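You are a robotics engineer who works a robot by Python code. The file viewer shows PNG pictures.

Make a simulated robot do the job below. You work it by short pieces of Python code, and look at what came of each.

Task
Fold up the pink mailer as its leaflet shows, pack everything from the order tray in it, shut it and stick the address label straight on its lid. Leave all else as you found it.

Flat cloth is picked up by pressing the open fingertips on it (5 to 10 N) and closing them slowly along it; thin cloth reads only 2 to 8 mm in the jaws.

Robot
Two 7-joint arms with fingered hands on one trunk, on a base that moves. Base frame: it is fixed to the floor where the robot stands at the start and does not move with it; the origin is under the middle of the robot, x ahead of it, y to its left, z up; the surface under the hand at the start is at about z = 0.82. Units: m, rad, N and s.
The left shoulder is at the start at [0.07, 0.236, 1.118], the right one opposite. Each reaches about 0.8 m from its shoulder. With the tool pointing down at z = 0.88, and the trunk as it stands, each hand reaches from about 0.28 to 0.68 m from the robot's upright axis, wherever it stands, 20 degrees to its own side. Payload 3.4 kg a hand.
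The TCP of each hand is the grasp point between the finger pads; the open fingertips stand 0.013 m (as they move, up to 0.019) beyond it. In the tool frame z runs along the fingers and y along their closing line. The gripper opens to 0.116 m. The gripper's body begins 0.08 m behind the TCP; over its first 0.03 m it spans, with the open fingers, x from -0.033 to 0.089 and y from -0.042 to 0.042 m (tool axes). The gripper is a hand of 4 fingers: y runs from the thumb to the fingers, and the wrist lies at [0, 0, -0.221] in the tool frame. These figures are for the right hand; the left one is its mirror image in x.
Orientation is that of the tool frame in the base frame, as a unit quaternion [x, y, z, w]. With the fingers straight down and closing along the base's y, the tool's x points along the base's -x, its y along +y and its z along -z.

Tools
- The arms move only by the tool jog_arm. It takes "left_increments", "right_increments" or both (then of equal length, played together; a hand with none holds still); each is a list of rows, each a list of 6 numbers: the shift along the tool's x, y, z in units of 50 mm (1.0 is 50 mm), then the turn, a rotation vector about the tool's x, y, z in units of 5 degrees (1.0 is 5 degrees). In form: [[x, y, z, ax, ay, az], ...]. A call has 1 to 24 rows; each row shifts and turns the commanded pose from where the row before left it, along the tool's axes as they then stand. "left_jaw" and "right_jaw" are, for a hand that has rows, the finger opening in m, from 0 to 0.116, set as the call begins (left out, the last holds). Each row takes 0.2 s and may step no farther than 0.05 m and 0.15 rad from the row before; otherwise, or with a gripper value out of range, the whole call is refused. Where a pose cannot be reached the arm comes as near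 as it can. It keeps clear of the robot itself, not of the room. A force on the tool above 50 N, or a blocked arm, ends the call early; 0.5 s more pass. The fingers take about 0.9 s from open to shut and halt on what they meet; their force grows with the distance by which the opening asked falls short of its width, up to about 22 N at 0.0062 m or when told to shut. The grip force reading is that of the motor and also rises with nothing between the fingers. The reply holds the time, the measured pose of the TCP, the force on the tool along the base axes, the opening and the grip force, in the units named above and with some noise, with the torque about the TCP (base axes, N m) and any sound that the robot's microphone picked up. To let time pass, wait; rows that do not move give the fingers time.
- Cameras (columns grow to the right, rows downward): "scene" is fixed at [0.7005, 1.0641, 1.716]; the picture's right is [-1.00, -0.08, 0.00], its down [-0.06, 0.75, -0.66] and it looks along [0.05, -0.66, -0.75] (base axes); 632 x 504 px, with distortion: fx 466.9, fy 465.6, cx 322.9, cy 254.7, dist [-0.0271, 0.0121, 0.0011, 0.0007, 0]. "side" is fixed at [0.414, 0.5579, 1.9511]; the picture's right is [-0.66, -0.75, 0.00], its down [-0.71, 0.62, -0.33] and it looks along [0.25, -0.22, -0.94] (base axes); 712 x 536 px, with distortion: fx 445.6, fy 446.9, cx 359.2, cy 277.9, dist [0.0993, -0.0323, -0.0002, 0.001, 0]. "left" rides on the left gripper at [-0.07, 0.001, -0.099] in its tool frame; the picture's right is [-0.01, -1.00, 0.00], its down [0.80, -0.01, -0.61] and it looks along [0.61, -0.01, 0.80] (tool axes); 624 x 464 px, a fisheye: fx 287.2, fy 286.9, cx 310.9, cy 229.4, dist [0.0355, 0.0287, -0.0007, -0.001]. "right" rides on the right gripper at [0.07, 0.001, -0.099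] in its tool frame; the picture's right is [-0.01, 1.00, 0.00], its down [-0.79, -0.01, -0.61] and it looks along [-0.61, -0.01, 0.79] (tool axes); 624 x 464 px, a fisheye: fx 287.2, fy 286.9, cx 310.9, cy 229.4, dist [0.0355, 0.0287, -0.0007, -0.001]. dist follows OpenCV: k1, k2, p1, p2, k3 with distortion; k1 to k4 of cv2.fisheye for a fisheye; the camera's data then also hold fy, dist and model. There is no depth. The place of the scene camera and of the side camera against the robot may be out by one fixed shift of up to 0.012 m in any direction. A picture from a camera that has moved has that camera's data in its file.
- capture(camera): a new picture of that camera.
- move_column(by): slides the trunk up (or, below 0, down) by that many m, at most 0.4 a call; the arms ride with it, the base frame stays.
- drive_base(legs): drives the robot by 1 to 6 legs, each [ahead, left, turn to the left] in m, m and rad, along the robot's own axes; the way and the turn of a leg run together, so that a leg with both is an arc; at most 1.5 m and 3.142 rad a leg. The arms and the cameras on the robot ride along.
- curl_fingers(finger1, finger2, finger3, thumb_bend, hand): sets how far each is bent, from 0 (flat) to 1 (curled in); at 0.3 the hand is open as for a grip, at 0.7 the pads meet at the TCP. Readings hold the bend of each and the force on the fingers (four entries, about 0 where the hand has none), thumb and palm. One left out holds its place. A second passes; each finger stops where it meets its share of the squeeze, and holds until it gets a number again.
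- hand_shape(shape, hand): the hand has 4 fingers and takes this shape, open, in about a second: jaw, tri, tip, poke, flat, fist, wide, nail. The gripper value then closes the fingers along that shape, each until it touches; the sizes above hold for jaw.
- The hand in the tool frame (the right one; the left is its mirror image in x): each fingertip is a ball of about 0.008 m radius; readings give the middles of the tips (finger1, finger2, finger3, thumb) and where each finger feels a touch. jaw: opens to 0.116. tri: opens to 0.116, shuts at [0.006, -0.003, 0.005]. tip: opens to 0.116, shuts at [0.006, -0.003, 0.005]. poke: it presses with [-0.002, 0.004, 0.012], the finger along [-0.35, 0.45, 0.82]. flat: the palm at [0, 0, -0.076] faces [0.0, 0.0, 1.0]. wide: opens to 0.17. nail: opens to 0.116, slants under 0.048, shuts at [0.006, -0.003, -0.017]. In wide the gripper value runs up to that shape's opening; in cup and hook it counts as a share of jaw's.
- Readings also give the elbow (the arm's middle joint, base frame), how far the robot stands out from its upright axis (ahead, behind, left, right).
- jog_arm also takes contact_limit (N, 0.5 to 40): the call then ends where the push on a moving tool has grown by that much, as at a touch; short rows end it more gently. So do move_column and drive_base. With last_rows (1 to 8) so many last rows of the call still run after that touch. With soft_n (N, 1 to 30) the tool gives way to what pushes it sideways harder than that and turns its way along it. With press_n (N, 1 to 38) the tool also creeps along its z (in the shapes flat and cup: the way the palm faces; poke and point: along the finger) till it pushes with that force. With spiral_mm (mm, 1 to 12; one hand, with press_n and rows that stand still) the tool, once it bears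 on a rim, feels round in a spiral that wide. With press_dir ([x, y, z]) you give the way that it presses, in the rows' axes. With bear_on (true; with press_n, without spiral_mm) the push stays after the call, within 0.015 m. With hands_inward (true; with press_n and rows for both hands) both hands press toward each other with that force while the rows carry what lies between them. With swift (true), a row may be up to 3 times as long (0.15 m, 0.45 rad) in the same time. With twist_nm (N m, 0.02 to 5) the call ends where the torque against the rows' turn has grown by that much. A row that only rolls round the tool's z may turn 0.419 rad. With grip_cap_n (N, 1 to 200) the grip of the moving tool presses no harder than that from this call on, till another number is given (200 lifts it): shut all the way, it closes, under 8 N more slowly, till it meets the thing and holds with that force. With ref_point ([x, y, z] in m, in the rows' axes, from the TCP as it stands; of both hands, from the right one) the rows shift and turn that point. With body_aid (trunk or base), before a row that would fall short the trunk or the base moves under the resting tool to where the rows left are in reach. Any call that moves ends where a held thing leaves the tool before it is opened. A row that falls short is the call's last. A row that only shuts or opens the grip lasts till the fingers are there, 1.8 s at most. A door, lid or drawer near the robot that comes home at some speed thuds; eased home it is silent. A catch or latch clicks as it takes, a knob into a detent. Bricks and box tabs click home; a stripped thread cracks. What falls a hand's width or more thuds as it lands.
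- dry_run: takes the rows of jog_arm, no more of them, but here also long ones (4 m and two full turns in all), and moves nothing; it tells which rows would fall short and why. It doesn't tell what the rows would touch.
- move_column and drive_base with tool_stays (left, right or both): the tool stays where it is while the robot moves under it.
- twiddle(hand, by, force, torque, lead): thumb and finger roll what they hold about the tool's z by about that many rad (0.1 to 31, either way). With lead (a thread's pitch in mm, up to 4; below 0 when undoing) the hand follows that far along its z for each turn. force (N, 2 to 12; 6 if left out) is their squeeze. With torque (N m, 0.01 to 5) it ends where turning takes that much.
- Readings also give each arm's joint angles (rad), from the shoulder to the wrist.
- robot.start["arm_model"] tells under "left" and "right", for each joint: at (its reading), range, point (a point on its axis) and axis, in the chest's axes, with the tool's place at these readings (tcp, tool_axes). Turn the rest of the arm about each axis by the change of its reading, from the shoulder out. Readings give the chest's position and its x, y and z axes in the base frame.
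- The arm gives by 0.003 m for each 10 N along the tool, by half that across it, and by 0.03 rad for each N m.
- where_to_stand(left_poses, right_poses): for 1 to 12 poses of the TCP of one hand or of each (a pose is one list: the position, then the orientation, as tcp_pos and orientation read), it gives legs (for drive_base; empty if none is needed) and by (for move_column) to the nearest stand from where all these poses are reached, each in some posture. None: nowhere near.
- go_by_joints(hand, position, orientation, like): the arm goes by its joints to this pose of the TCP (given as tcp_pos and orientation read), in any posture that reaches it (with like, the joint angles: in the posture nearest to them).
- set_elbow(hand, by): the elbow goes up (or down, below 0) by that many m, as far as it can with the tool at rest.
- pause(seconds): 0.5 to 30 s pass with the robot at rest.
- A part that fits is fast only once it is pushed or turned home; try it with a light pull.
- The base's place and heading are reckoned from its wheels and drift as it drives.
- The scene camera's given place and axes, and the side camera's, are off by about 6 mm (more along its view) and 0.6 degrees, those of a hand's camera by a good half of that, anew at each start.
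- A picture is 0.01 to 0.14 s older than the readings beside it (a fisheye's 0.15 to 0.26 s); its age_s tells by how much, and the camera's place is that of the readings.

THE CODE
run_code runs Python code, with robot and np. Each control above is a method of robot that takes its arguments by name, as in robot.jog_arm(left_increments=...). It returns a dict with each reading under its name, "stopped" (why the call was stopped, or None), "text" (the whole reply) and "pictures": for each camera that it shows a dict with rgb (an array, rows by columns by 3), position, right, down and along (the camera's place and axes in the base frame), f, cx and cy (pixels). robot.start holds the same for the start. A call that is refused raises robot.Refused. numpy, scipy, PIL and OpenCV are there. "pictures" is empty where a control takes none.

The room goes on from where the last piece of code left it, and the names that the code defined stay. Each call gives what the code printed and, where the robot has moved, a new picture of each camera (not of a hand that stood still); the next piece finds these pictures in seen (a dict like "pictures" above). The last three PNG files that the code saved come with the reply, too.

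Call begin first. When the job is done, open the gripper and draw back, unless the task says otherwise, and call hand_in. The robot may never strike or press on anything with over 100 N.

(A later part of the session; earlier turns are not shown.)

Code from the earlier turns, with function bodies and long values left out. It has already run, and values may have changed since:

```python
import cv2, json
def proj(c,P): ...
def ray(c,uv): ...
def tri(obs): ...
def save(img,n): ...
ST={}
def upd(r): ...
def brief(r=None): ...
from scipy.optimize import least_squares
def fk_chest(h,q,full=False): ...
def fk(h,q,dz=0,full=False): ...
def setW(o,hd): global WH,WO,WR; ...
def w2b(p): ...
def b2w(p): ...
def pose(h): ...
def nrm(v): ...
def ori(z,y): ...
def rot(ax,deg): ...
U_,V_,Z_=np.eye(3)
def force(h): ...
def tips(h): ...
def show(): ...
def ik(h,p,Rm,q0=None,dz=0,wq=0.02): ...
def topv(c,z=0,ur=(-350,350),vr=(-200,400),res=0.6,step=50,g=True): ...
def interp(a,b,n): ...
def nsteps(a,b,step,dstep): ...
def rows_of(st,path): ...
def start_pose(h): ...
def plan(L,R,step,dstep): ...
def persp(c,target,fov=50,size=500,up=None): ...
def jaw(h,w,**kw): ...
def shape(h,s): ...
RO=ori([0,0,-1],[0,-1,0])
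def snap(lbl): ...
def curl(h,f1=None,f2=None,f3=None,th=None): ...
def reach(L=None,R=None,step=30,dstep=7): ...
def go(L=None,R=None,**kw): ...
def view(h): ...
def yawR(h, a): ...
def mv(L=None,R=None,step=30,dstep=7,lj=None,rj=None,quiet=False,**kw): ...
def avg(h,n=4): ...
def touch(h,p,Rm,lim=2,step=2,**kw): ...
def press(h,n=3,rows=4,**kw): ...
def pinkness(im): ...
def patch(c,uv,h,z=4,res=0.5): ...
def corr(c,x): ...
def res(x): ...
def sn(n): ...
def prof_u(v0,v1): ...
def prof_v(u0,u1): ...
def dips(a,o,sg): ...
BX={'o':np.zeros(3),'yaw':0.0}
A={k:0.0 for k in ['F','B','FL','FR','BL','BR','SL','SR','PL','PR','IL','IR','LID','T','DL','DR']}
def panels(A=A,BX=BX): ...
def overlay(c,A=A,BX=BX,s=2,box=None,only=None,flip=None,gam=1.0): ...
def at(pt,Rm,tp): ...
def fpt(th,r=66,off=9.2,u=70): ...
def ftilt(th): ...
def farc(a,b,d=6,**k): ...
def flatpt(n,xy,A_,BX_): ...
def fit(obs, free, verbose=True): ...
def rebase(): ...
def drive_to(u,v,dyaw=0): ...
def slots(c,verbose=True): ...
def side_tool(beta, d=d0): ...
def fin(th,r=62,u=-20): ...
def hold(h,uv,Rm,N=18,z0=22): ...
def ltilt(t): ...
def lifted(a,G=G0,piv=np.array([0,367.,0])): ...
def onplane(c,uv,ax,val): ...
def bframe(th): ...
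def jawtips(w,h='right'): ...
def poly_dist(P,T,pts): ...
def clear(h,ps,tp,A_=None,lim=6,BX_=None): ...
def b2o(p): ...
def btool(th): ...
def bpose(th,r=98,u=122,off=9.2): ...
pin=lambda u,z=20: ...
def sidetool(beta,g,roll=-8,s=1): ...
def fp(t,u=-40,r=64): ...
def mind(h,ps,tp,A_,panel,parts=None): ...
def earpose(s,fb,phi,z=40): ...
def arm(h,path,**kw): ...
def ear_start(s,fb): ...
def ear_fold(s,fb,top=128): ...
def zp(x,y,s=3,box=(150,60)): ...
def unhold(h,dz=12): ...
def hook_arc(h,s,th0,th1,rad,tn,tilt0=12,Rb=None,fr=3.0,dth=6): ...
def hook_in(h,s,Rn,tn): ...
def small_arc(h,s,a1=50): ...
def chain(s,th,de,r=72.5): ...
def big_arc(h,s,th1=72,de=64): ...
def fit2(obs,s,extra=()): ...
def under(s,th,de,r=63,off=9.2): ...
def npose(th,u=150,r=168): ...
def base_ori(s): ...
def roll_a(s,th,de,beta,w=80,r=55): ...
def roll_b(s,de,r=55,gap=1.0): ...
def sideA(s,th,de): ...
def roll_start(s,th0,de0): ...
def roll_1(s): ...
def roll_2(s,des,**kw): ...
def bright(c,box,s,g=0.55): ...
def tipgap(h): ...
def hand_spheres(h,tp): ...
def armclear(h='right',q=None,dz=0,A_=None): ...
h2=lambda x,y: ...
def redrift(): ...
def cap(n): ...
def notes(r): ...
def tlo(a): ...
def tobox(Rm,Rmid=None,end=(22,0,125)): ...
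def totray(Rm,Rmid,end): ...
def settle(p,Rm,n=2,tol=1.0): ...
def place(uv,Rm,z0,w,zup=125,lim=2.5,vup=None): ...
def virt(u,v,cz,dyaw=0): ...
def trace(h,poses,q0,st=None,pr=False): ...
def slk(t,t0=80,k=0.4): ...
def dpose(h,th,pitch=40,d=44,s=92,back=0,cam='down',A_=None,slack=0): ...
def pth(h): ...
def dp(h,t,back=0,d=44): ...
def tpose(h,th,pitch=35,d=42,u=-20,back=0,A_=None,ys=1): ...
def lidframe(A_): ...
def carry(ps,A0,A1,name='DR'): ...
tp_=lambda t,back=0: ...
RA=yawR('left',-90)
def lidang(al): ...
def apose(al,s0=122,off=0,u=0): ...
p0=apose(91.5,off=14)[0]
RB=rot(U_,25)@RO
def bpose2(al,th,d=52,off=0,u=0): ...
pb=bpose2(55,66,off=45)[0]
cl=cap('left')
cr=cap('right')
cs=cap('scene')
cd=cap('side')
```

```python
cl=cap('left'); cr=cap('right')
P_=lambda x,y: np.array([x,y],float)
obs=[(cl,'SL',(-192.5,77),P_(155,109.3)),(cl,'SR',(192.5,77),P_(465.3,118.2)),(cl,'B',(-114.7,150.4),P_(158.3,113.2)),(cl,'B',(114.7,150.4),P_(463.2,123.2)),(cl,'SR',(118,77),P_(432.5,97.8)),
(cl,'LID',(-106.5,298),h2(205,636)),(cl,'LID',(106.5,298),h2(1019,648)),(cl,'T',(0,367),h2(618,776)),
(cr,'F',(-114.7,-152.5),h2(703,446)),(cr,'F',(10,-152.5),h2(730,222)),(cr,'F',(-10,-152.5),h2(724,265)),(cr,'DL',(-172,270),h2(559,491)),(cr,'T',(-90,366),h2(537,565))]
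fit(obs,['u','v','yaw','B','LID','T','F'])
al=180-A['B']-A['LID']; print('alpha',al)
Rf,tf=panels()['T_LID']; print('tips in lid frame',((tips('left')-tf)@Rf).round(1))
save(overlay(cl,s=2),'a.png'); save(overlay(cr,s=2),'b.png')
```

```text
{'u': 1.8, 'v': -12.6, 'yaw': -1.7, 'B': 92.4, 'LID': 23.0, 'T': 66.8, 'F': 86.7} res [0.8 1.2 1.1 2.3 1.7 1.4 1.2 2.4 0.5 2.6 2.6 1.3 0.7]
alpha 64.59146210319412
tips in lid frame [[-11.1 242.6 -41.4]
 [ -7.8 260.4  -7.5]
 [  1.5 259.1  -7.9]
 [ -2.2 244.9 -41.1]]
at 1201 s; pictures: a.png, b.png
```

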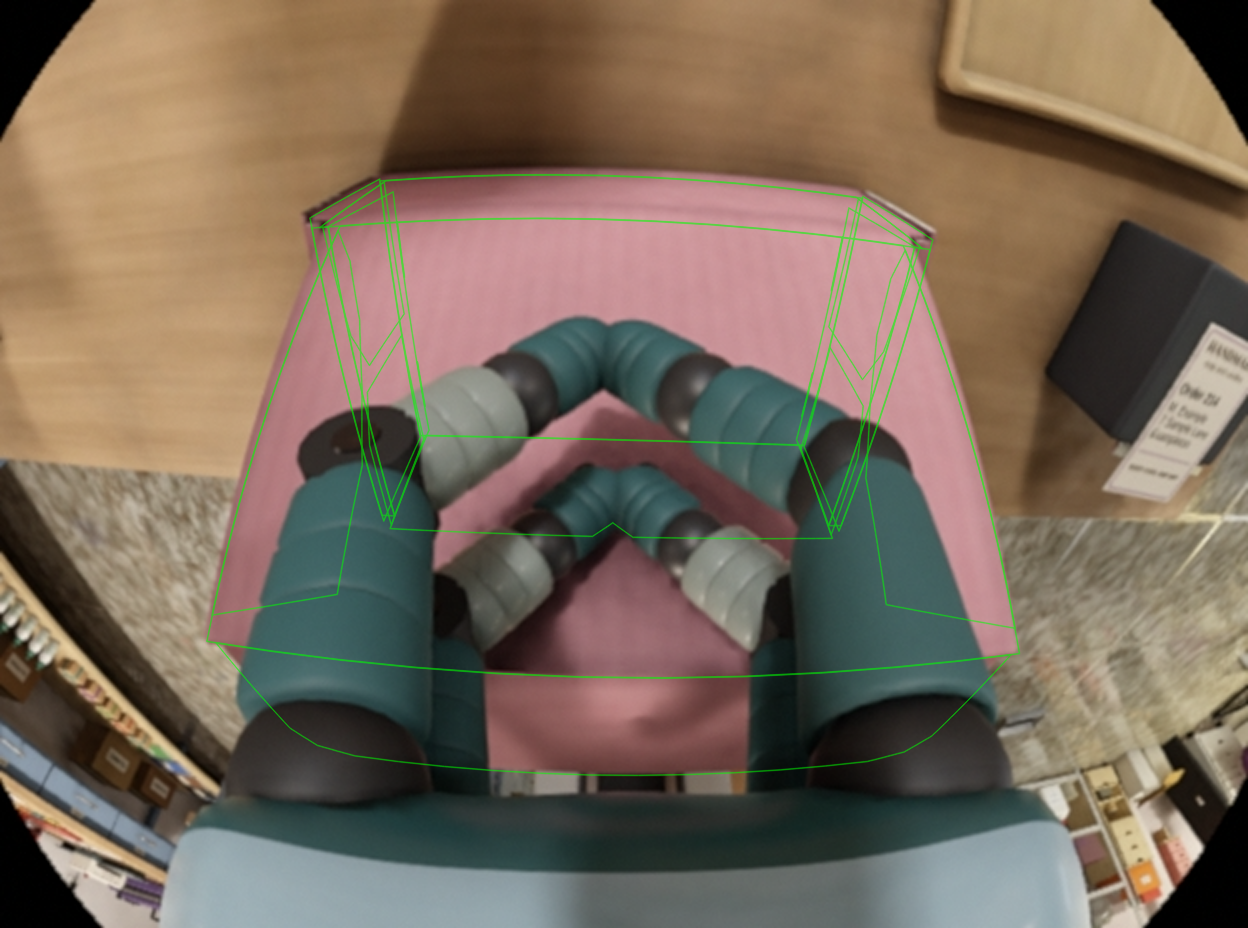

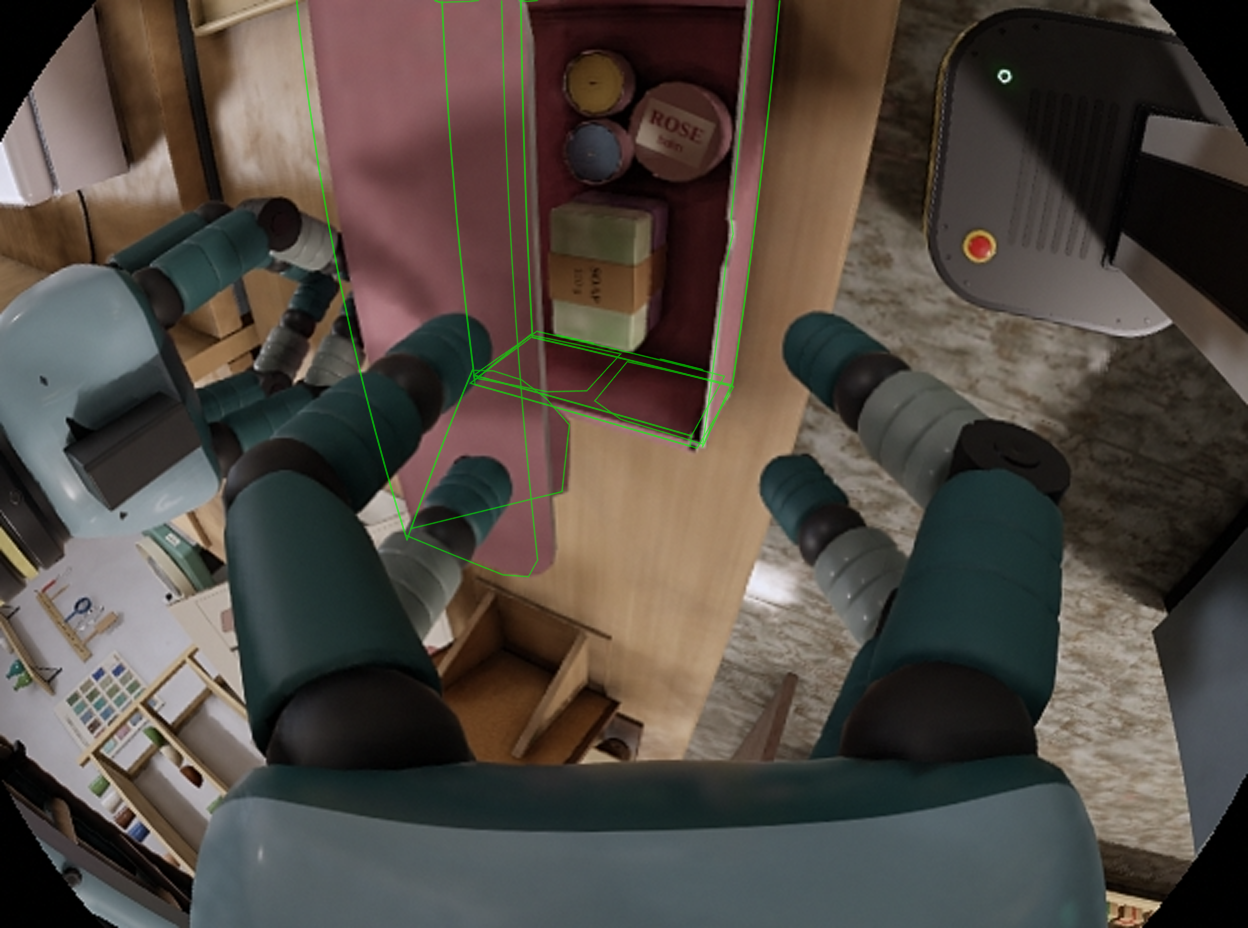

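```python
def fit2(obs,edges,free,prior=None):
    def unpack(x):
        A_=dict(A); B_={'o':np.array(BX['o'],float),'yaw':BX['yaw']}
        for k,v in zip(free,x):
            if k=='u': B_['o'][0]=v
            elif k=='v': B_['o'][1]=v
            elif k=='yaw': B_['yaw']=v
            else: A_[k]=v
        return A_,B_
    def f(x):
        A_,B_=unpack(x); P=panels(A_,B_); out=[]
        for c,n,xy,px in obs: out+=list(proj(c,w2b(P['T_'+n][0]@np.array([*xy,0.])+P['T_'+n][1]))-px)
        for c,n,a,b,px in edges:
            T=P['T_'+n]; pa,pb=[w2b(T[0]@np.array([*q,0.])+T[1]) for q in(a,b)]
            nn=np.cross(pa-c['position'],pb-c['position']); nn/=np.linalg.norm(nn); r_=ray(c,px)[0]
            out.append(float(nn@r_/np.linalg.norm(r_))*c['f'])
        for k,(m,s) in (prior or {}).items(): out.append((A_[k]-m)/s)
        return np.array(out)
    x0=[BX['o']['uv'.index(k)] if k in('u','v') else BX['yaw'] if k=='yaw' else A[k] for k in free]
    s=least_squares(f,x0); A_,B_=unpack(s.x); A.update(A_); BX.update(B_)
    print({k:round(float(v),1) for k,v in zip(free,s.x)},'alpha',round(180-A['B']-A['LID'],1),'res',np.abs(s.fun).round(1))
obs=[(cl,'SL',(-192.5,77),h2(305,215)),(cl,'SR',(192.5,77),h2(934,235)),(cl,'SR',(118,77),h2(866,193)),
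(cl,'LID',(-106.5,298),h2(207,640)),(cl,'LID',(106.5,298),h2(1019,650)),
(cr,'F',(-114.7,-152.5),h2(703,446)),(cr,'F',(10,-152.5),h2(730,222)),(cr,'F',(-10,-152.5),h2(724,265))]
edges=[(cl,'T',(-80,367),(80,367),h2(618,773)),(cr,'T',(-80,367),(80,367),h2(536,200)),(cr,'T',(-80,367),(80,367),h2(553,490)),(cr,'LID',(-80,299),(80,299),h2(325,150)),(cr,'F',(-114,-152.5),(114,-152.5),h2(744,60))]
fit2(obs,edges,['u','v','yaw','B','LID','T','F'],{'B':(90.5,1.0)})
Rf,tf=panels()['T_LID']; print('tips in lid frame',((tips('left')-tf)@Rf).round(1))
save(overlay(cl,s=2),'a.png'); save(overlay(cr,s=2),'b.png')
```

```text
{'u': 1.3, 'v': -11.9, 'yaw': -1.5, 'B': 94.3, 'LID': 21.9, 'T': 68.9, 'F': 86.3} alpha 63.8 res [1.3 0.8 1.4 0.8 2.4 0.3 2.9 0.8 4.6 0.  0.5 0.5 0.  2.2 0.6 2.2 3.4 2.7 3.1 1.2 0.5 3.8]
tips in lid frame [[-10.3 241.3 -44.4]
 [ -7.1 259.6 -10.7]
 [  2.2 258.4 -11.1]
 [ -1.5 243.6 -44.1]]
at 1201 s; pictures: a.png, b.png
```

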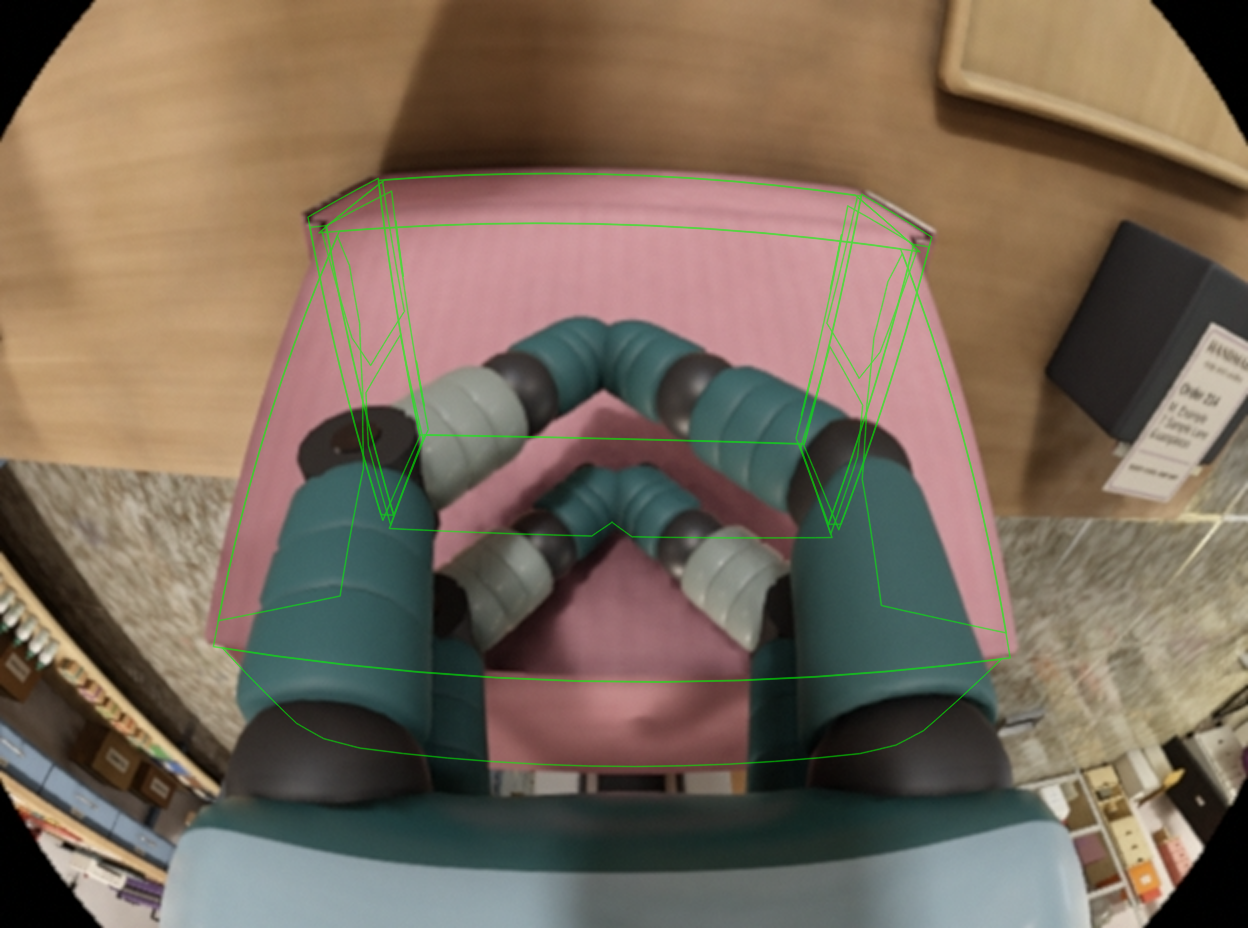

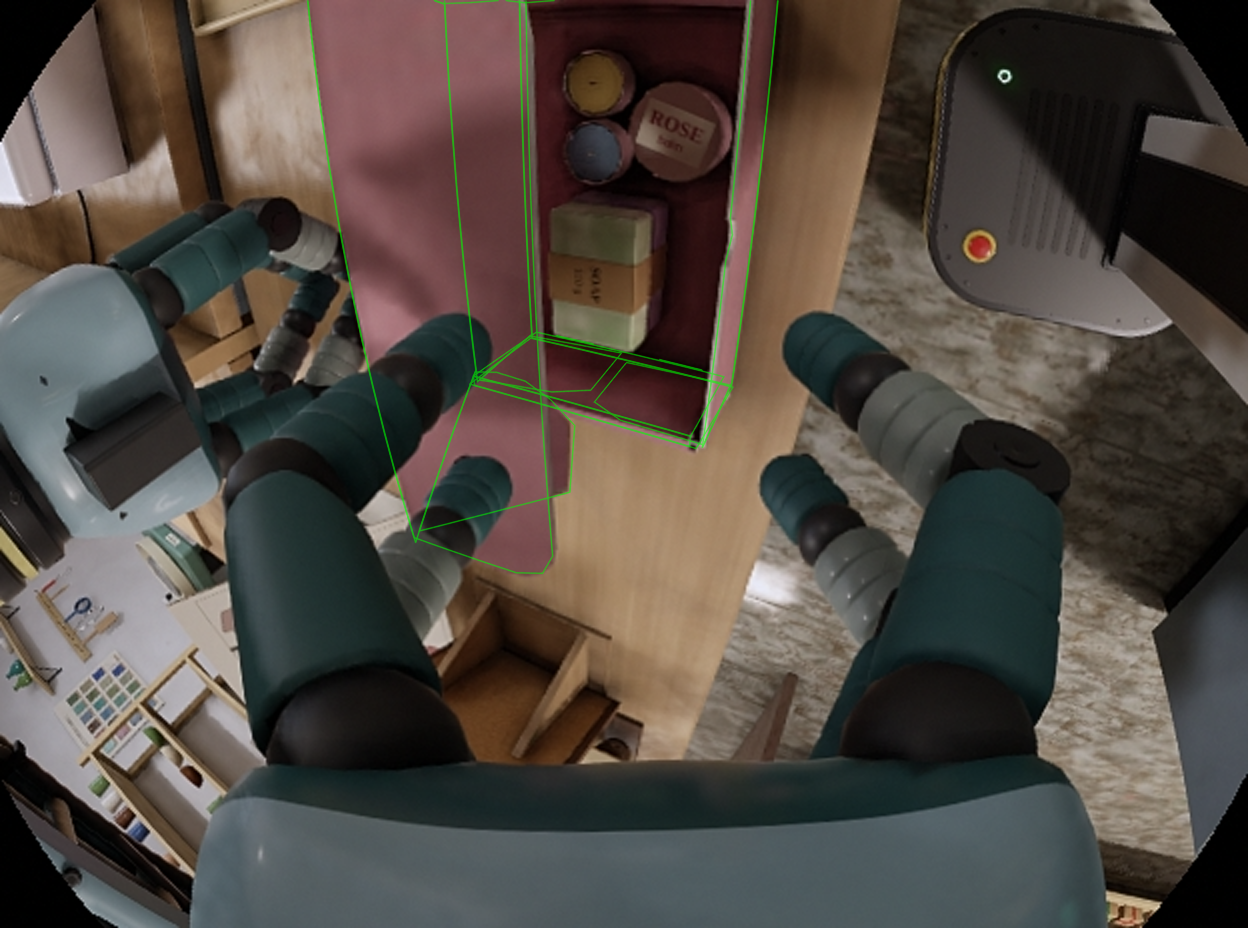

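```python
import inspect
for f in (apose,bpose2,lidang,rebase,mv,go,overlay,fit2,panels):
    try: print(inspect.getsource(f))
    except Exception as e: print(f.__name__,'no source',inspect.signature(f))
print(A,BX)
upd(); show()
cs={n:cap(n) for n in ('scene','side','left','right')}
save(overlay(cs['right']),'r.png'); save(overlay(cs['side']),'s.png'); save(overlay(cs['scene']),'sc.png')
```

```text
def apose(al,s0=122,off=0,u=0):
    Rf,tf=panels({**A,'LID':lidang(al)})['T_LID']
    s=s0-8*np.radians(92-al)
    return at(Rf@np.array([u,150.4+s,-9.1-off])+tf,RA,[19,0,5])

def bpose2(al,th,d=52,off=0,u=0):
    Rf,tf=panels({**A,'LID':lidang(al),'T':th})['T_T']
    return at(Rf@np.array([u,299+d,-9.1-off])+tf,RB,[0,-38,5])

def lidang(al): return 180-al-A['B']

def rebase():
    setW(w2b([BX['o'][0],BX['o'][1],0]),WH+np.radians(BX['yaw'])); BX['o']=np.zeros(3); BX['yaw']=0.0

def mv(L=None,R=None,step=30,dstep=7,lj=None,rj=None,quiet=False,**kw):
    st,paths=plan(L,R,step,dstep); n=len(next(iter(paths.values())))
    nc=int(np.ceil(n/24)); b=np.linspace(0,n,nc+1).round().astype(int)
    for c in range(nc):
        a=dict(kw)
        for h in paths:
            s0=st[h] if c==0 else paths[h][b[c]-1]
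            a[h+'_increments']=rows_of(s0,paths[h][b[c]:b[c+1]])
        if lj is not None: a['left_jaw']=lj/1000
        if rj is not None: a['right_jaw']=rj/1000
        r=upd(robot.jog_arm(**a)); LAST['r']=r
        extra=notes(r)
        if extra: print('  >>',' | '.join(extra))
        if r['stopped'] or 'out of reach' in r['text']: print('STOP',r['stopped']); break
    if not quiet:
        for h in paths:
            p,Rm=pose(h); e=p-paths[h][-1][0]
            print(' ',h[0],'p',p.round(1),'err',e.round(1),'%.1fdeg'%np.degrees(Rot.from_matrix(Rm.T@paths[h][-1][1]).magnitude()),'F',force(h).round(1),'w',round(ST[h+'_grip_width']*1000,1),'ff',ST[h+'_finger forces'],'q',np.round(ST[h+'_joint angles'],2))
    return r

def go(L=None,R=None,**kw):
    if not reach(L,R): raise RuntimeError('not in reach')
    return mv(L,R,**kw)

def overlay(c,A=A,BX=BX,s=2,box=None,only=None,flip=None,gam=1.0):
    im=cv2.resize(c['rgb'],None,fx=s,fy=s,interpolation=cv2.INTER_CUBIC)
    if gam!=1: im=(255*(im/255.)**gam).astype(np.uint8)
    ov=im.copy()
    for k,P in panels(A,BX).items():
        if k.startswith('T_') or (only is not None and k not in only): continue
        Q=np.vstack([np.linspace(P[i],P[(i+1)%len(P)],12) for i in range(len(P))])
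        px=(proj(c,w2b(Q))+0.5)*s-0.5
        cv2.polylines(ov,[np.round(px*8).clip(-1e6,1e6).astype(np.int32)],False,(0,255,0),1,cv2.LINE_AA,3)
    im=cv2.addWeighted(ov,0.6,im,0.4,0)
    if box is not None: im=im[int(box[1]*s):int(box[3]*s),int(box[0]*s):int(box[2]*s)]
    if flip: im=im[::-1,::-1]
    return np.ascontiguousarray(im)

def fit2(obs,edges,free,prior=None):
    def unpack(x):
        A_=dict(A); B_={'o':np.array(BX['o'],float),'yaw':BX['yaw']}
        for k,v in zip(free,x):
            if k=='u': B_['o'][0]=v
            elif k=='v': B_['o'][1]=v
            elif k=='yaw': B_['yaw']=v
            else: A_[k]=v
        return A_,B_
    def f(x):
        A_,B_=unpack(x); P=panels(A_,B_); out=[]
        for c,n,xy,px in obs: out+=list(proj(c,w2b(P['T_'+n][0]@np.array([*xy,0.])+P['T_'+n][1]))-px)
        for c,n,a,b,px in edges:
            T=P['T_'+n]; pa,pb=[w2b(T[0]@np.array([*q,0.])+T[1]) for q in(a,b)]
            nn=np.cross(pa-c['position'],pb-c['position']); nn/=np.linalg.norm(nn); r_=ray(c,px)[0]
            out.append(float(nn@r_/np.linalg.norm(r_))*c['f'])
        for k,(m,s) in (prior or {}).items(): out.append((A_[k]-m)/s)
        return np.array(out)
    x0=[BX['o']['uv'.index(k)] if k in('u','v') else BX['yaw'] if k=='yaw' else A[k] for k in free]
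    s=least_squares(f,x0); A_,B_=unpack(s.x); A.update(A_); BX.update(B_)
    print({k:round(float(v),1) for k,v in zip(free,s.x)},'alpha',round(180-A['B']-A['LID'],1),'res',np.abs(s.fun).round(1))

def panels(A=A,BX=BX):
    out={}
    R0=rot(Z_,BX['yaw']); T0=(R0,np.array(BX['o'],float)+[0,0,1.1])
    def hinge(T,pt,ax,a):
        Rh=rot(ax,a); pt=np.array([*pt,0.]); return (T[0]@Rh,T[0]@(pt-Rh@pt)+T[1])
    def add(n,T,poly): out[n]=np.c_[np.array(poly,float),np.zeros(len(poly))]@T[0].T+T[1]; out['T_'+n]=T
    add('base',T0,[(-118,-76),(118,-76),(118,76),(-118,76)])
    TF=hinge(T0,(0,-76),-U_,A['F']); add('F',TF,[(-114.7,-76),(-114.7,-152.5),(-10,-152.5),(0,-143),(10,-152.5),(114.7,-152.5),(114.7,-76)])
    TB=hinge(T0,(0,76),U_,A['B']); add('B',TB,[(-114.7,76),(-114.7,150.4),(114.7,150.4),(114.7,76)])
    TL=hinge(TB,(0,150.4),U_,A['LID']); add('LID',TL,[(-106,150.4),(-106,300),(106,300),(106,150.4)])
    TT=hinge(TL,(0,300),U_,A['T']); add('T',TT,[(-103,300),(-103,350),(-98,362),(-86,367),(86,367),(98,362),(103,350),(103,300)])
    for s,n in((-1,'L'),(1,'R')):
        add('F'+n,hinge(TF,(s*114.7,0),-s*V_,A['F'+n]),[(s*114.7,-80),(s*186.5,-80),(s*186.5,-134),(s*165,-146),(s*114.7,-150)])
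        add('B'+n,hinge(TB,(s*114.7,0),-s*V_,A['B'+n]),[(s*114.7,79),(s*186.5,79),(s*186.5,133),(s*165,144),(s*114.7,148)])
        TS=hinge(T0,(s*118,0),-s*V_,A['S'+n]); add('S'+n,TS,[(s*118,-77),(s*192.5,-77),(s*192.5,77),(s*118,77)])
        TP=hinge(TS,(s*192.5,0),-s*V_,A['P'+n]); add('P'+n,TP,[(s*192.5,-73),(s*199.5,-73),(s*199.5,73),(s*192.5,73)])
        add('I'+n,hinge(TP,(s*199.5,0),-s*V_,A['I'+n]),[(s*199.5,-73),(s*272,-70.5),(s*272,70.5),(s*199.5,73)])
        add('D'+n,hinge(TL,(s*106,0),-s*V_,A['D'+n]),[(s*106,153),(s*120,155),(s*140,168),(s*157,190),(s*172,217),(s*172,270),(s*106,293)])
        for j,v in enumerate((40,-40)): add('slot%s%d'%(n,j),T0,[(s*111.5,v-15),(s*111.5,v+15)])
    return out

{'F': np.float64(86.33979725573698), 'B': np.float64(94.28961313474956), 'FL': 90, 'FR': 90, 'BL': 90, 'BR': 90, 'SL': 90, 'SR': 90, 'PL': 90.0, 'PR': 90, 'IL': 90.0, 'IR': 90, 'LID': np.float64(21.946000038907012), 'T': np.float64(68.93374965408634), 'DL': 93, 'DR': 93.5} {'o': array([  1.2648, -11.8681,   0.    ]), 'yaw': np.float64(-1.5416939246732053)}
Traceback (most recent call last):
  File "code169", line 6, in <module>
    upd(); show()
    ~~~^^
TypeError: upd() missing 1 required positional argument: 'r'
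at 1201 s; pictures: none, as the robot has not moved
```

```python
show()
cs={n:cap(n) for n in ('scene','side','left','right')}
save(overlay(cs['right']),'r.png'); save(overlay(cs['side']),'s.png'); save(overlay(cs['scene']),'sc.png')
for h in('left','right'): print(h,pose(h)[0].round(1),pose(h)[1].round(2),force(h))
```

```text
t 1201.3 stopped None chestz 1.1961
  l p [ -0.4  39.4 181.6] z [ 0. -0. -1.] y [-1. -0. -0.] F [-0.6  0.9  1.4] w 0.0 jaw ff [0.0, 0.1, 0.0, 0.1, 0.0, 0.0] q [ 1.63  0.16 -1.56  1.37 -1.52  1.61 -0.43]
  r p [   0.1 -117.1  230.5] z [-0.    0.42 -0.91] y [ 0.   -0.91 -0.42] F [-0.2 -0.1  0. ] w 59.1 jaw ff [0.1, 0.0, 0.1, 0.0, 0.1, 0.1] q [ 1.8   0.31 -1.49  2.31 -1.7   1.74  2.05]
left [ -0.4  39.4 181.6] [[ 0. -1.  0.]
 [-1. -0. -0.]
 [ 0. -0. -1.]] [-0.6477  0.8605  1.4   ]
right [   0.1 -117.1  230.5] [[ 1.    0.   -0.  ]
 [ 0.   -0.91  0.42]
 [-0.   -0.42 -0.91]] [-0.193  -0.0523  0.    ]
at 1201 s; pictures: r.png, s.png, sc.png
```

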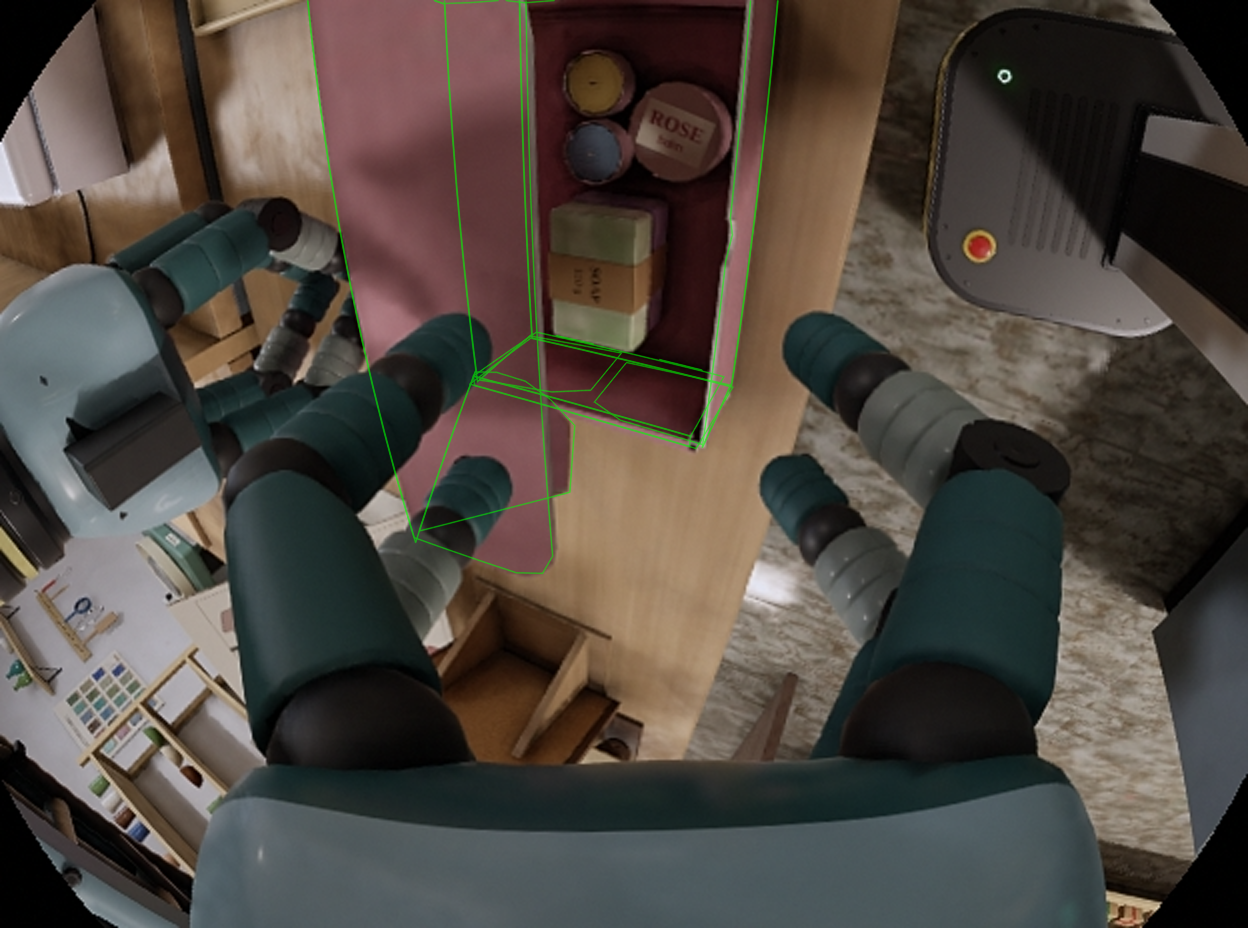

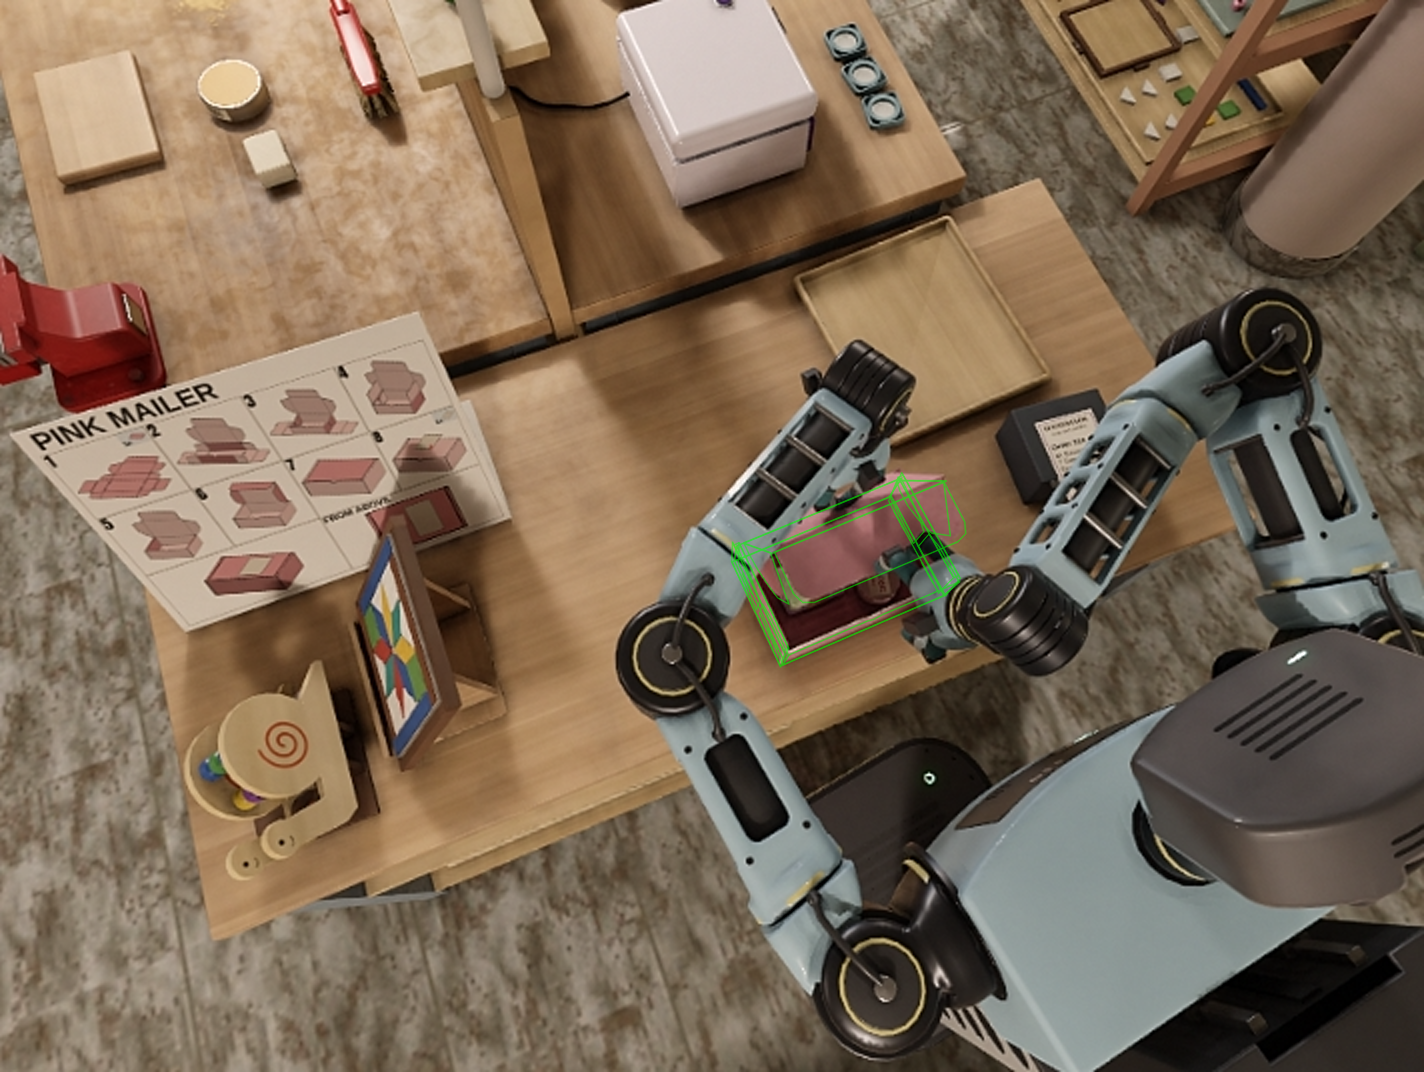

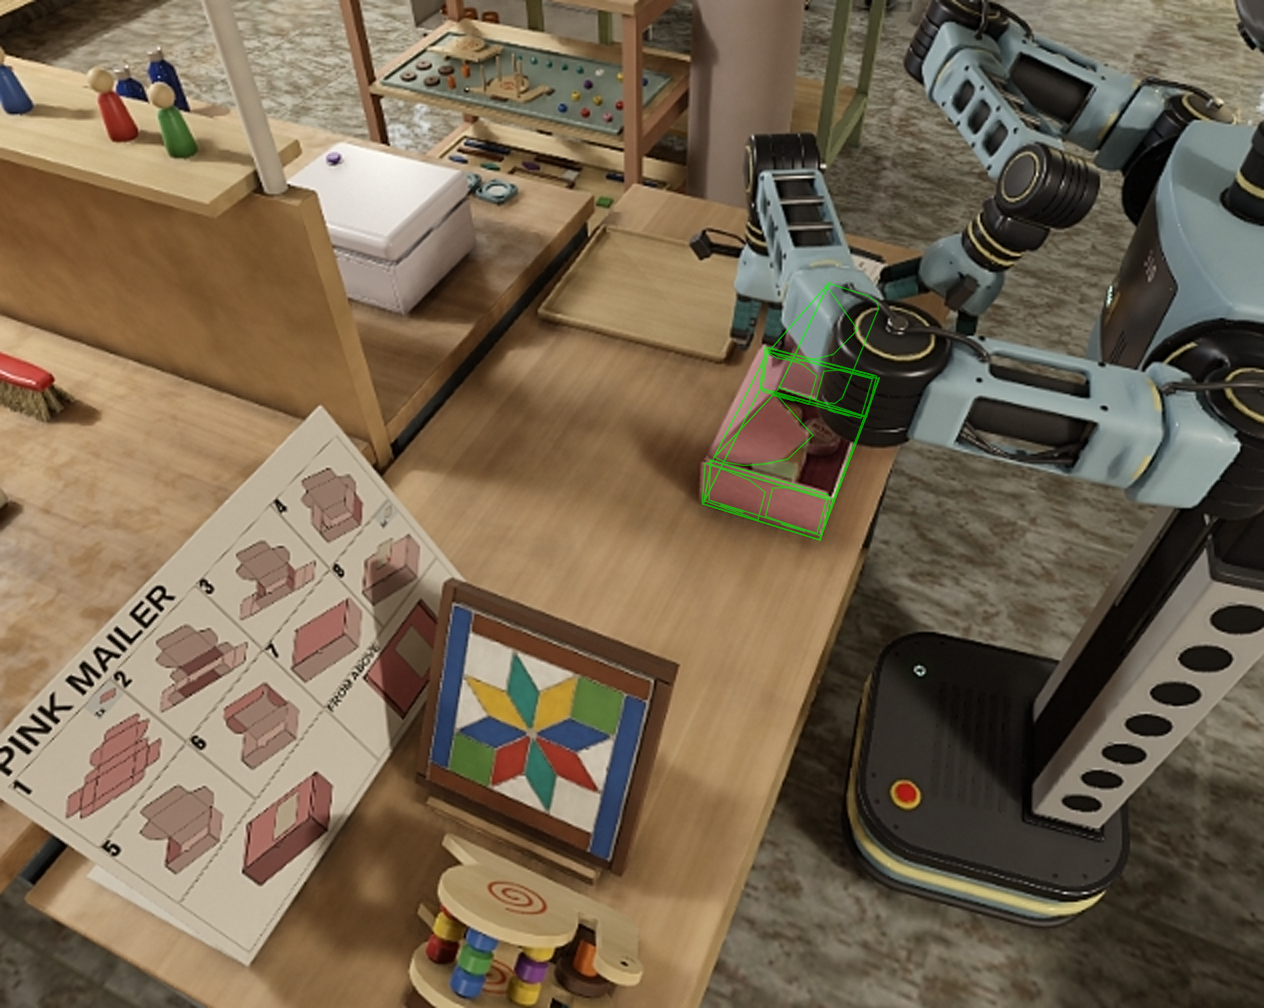

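```python
rebase()
def lidcoord(p):
    Rf,tf=panels()['T_LID']; q=Rf.T@(p-tf); return np.array([q[0],q[1]-150.4,q[2]])
print(tips('left'))
for t in np.array(list(tips('left').values())) if isinstance(tips('left'),dict) else tips('left'): print(lidcoord(t).round(1))
print(pose('left')[0],pose('right')[0])
al=180-A['B']-A['LID']; print(al)
for a in (al,60,55,50,45,40,35,30,25,23,20,15,10,5,0):
    pa=apose(a,113)
    out=[]
    for th in (69,90,100,104):
        P=panels({**A,'LID':lidang(a),'T':th}); Rf,tf=P['T_T']; tip=Rf@np.array([0,367,0])+tf
        out.append(tip[1:].round(0))
    print(round(a),pa[0].round(1),out)
```

```text
[[-10.2938  70.0707 176.4438]
 [ -7.1097  31.7533 178.0084]
 [  2.1714  32.6403 177.0468]
 [ -1.4566  68.7471 178.3833]]
[-10.3  90.9 -44.4]
[ -7.1 109.2 -10.7]
[  2.2 108.  -11.1]
[ -1.5  93.2 -44.1]
[ -3.0262  51.1946 181.6   ] [   1.6588 -105.2654  230.5   ]
63.764386826343426
64 [ -0.   49.4 182.1] [array([-62., 203.]), array([-56., 180.]), array([-50., 170.]), array([-47., 166.])]
60 [ -0.   43.  178.8] [array([-71., 194.]), array([-62., 171.]), array([-56., 162.]), array([-53., 158.])]
55 [ -0.   35.  173.8] [array([-80., 182.]), array([-70., 159.]), array([-63., 150.]), array([-59., 147.])]
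50 [ -0.   27.5 168.2] [array([-89., 168.]), array([-77., 147.]), array([-69., 139.]), array([-65., 136.])]
45 [ -0.   20.6 162. ] [array([-97., 154.]), array([-83., 134.]), array([-74., 126.]), array([-70., 124.])]
40 [ -0.   14.3 155.2] [array([-103.,  139.]), array([-87., 120.]), array([-78., 113.]), array([-74., 111.])]
35 [ -0.    8.6 148. ] [array([-108.,  124.]), array([-91., 106.]), array([-80., 100.]), array([-76.,  99.])]
30 [ -0.    3.6 140.3] [array([-111.,  108.]), array([-93.,  92.]), array([-82.,  87.]), array([-78.,  86.])]
25 [ -0.   -0.7 132.3] [array([-113.,   92.]), array([-93.,  78.]), array([-82.,  74.]), array([-78.,  73.])]
23 [ -0.   -2.2 129.1] [array([-114.,   86.]), array([-93.,  72.]), array([-82.,  68.]), array([-78.,  68.])]
20 [ -0.   -4.2 124.1] [array([-114.,   76.]), array([-93.,  63.]), array([-82.,  60.]), array([-77.,  60.])]
15 [ -0.   -7.  115.5] [array([-113.,   60.]), array([-91.,  49.]), array([-80.,  47.]), array([-75.,  47.])]
10 [ -0.   -9.  106.9] [array([-111.,   44.]), array([-89.,  35.]), array([-77.,  34.]), array([-72.,  34.])]
5 [ -0.  -10.2  98.1] [array([-108.,   28.]), array([-84.,  22.]), array([-73.,  22.]), array([-68.,  22.])]
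0 [ -0.  -10.7  89.4] [array([-103.,   13.]), array([-79.,   8.]), array([-68.,   9.]), array([-63.,  10.])]
at 1201 s; pictures: none, as the robot has not moved
```

```python
def ap(a,off=0): return apose(a,113+ 0.0*(64-a),off,u=-3)
path=[ap(a,1.0) for a in (61,58,55,52)]
r=go(L=path,step=6,dstep=2)
A['LID']=lidang(52)
robot.pause(seconds=0.6)
cs={n:cap(n) for n in ('scene','side','left','right')}
save(overlay(cs['right']),'r.png'); save(overlay(cs['scene'],s=4,box=(300,110,480,300)),'sc.png'); save(overlay(cs['left']),'l.png')
```

```text
l p [ -2.8  32.3 170.2] err [ 0.2  1.  -1. ] 0.3deg F [0.  0.9 2. ] w 0.0 ff [0.0, 0.0, 0.1, 0.1, 0.0, 0.0] q [ 1.62  0.2  -1.57  1.48 -1.54  1.58 -0.38]
at 1203 s; pictures: scene, left, side, r.png, sc.png, l.png
```

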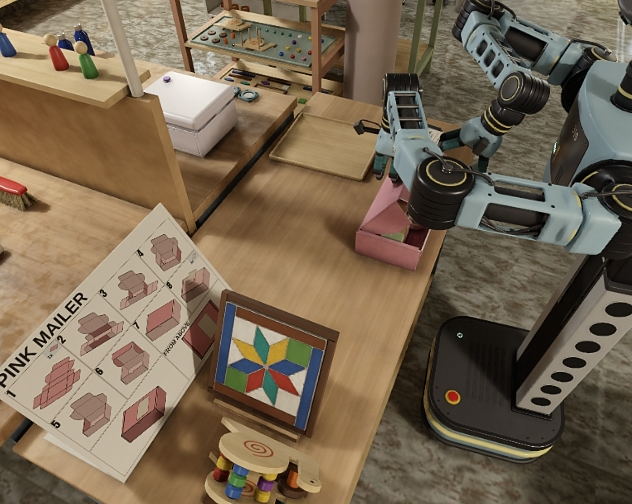

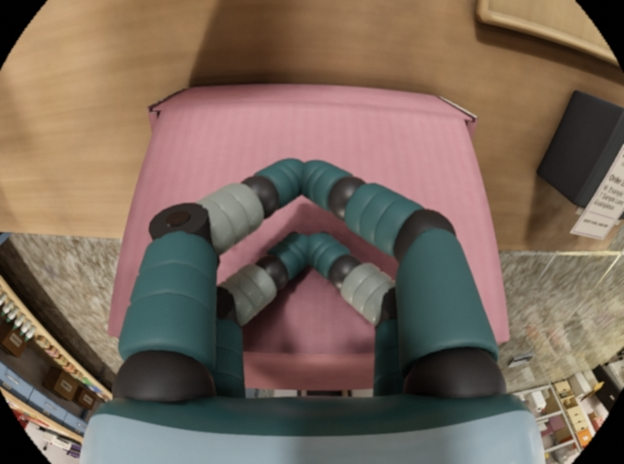

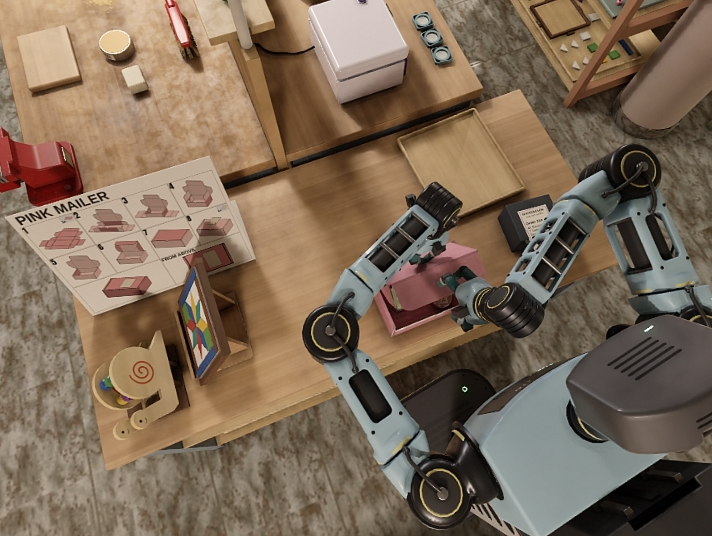

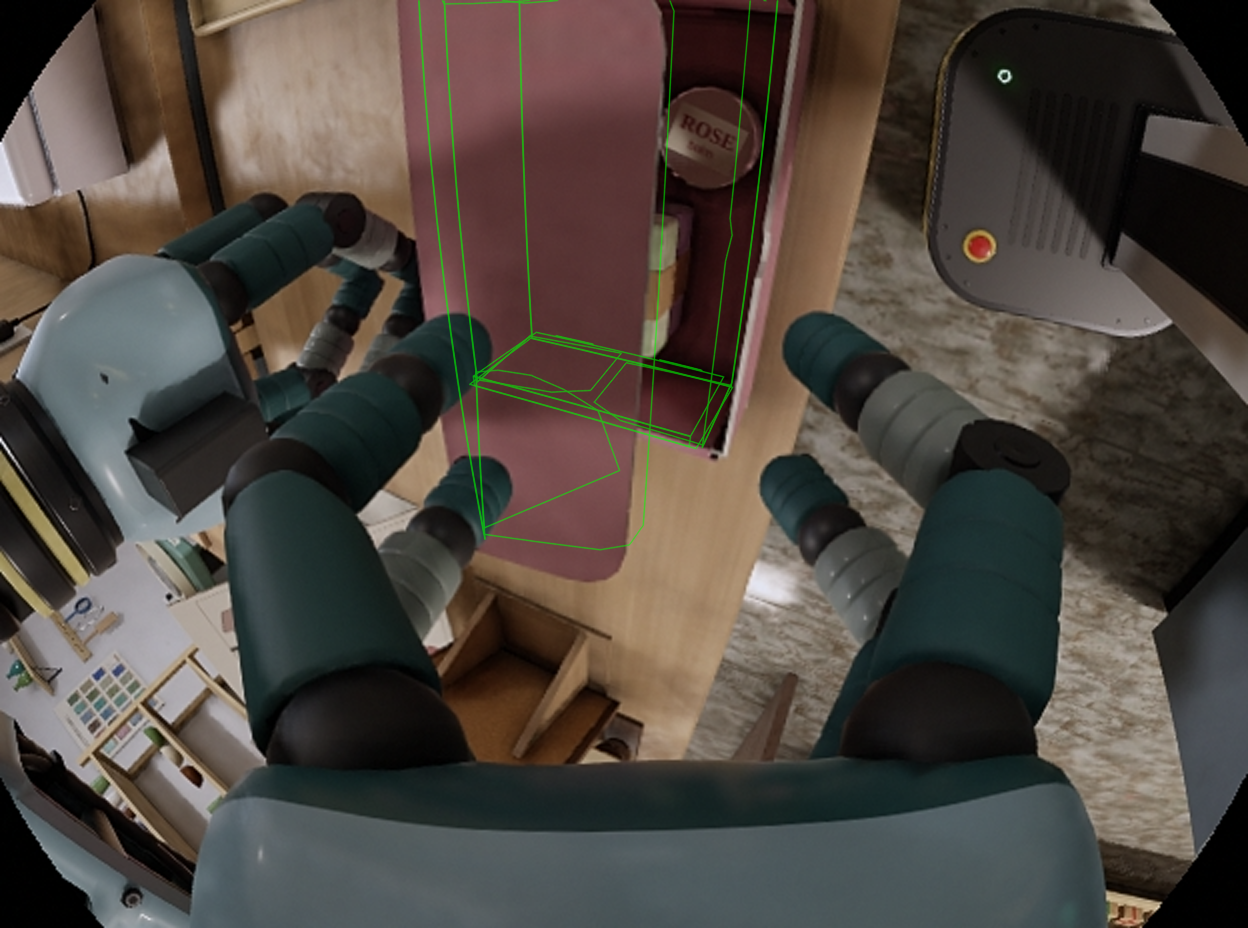

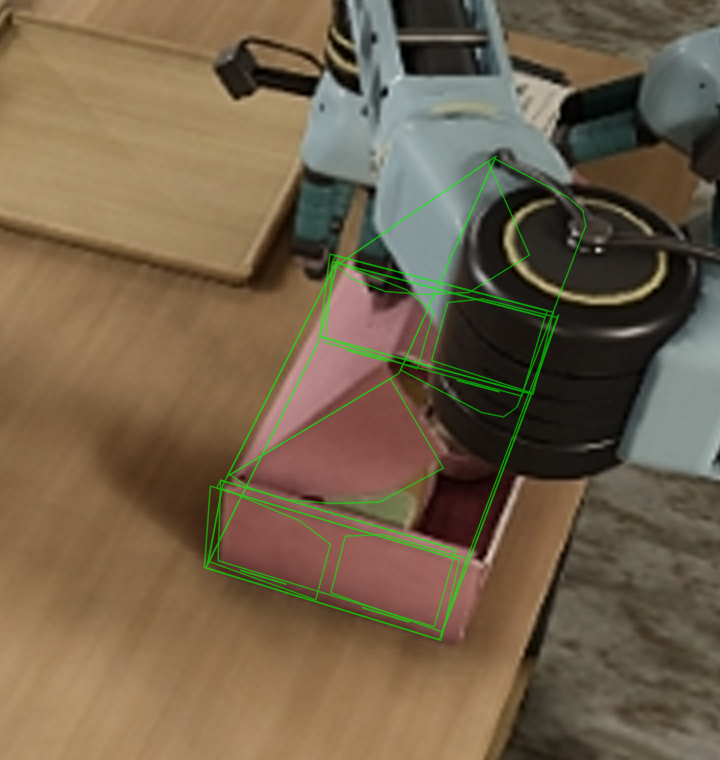

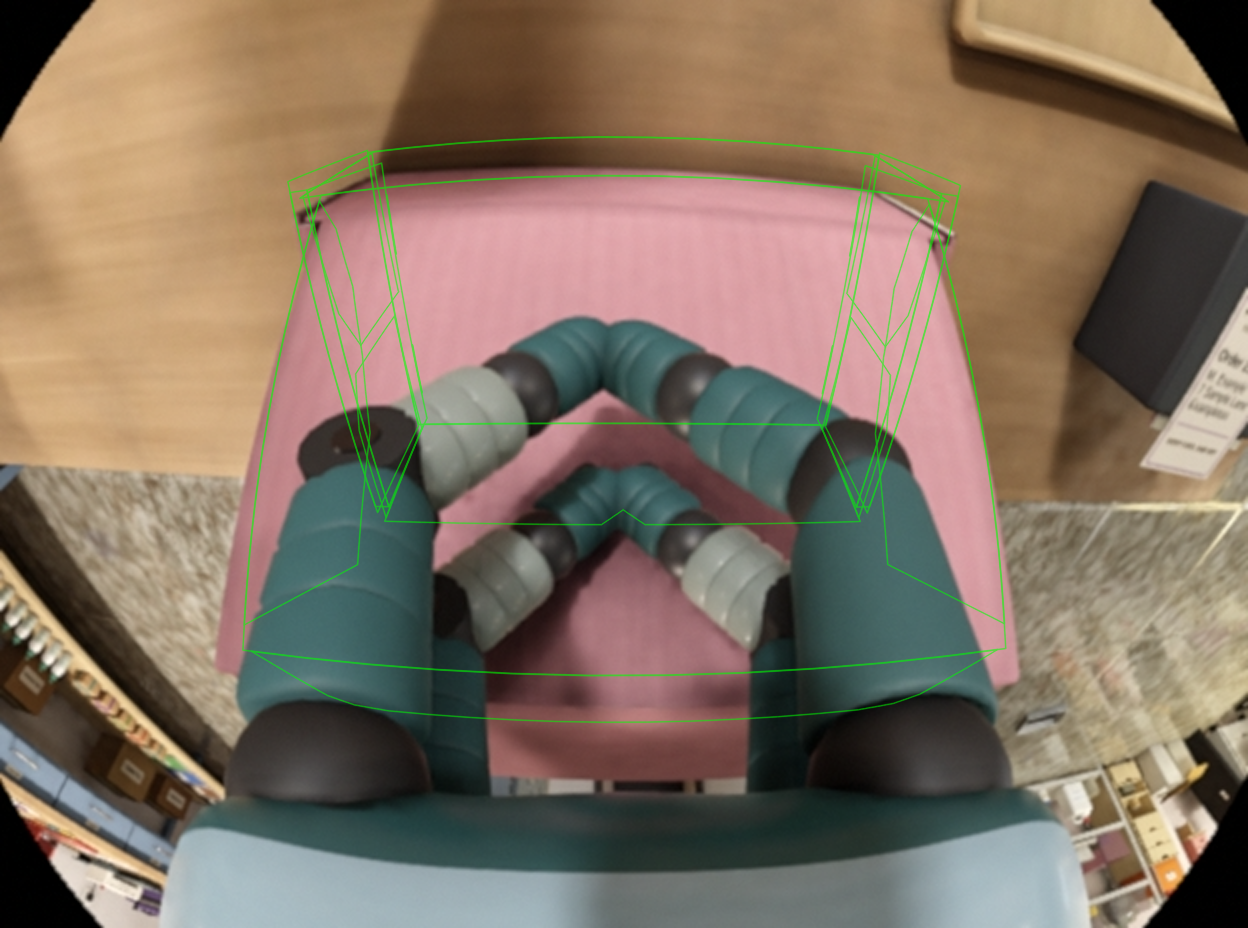

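```python
cr,cl=cs['right'],cs['left']
save(bright(cr,(280,0,440,150),6,0.7),'a.png'); save(bright(cr,(200,150,400,310),6,0.7),'b.png')
save(cv2.resize(cl['rgb'],None,fx=2,fy=2,interpolation=cv2.INTER_CUBIC),'c.png')
```

```text
at 1203 s; pictures: a.png, b.png, c.png
```

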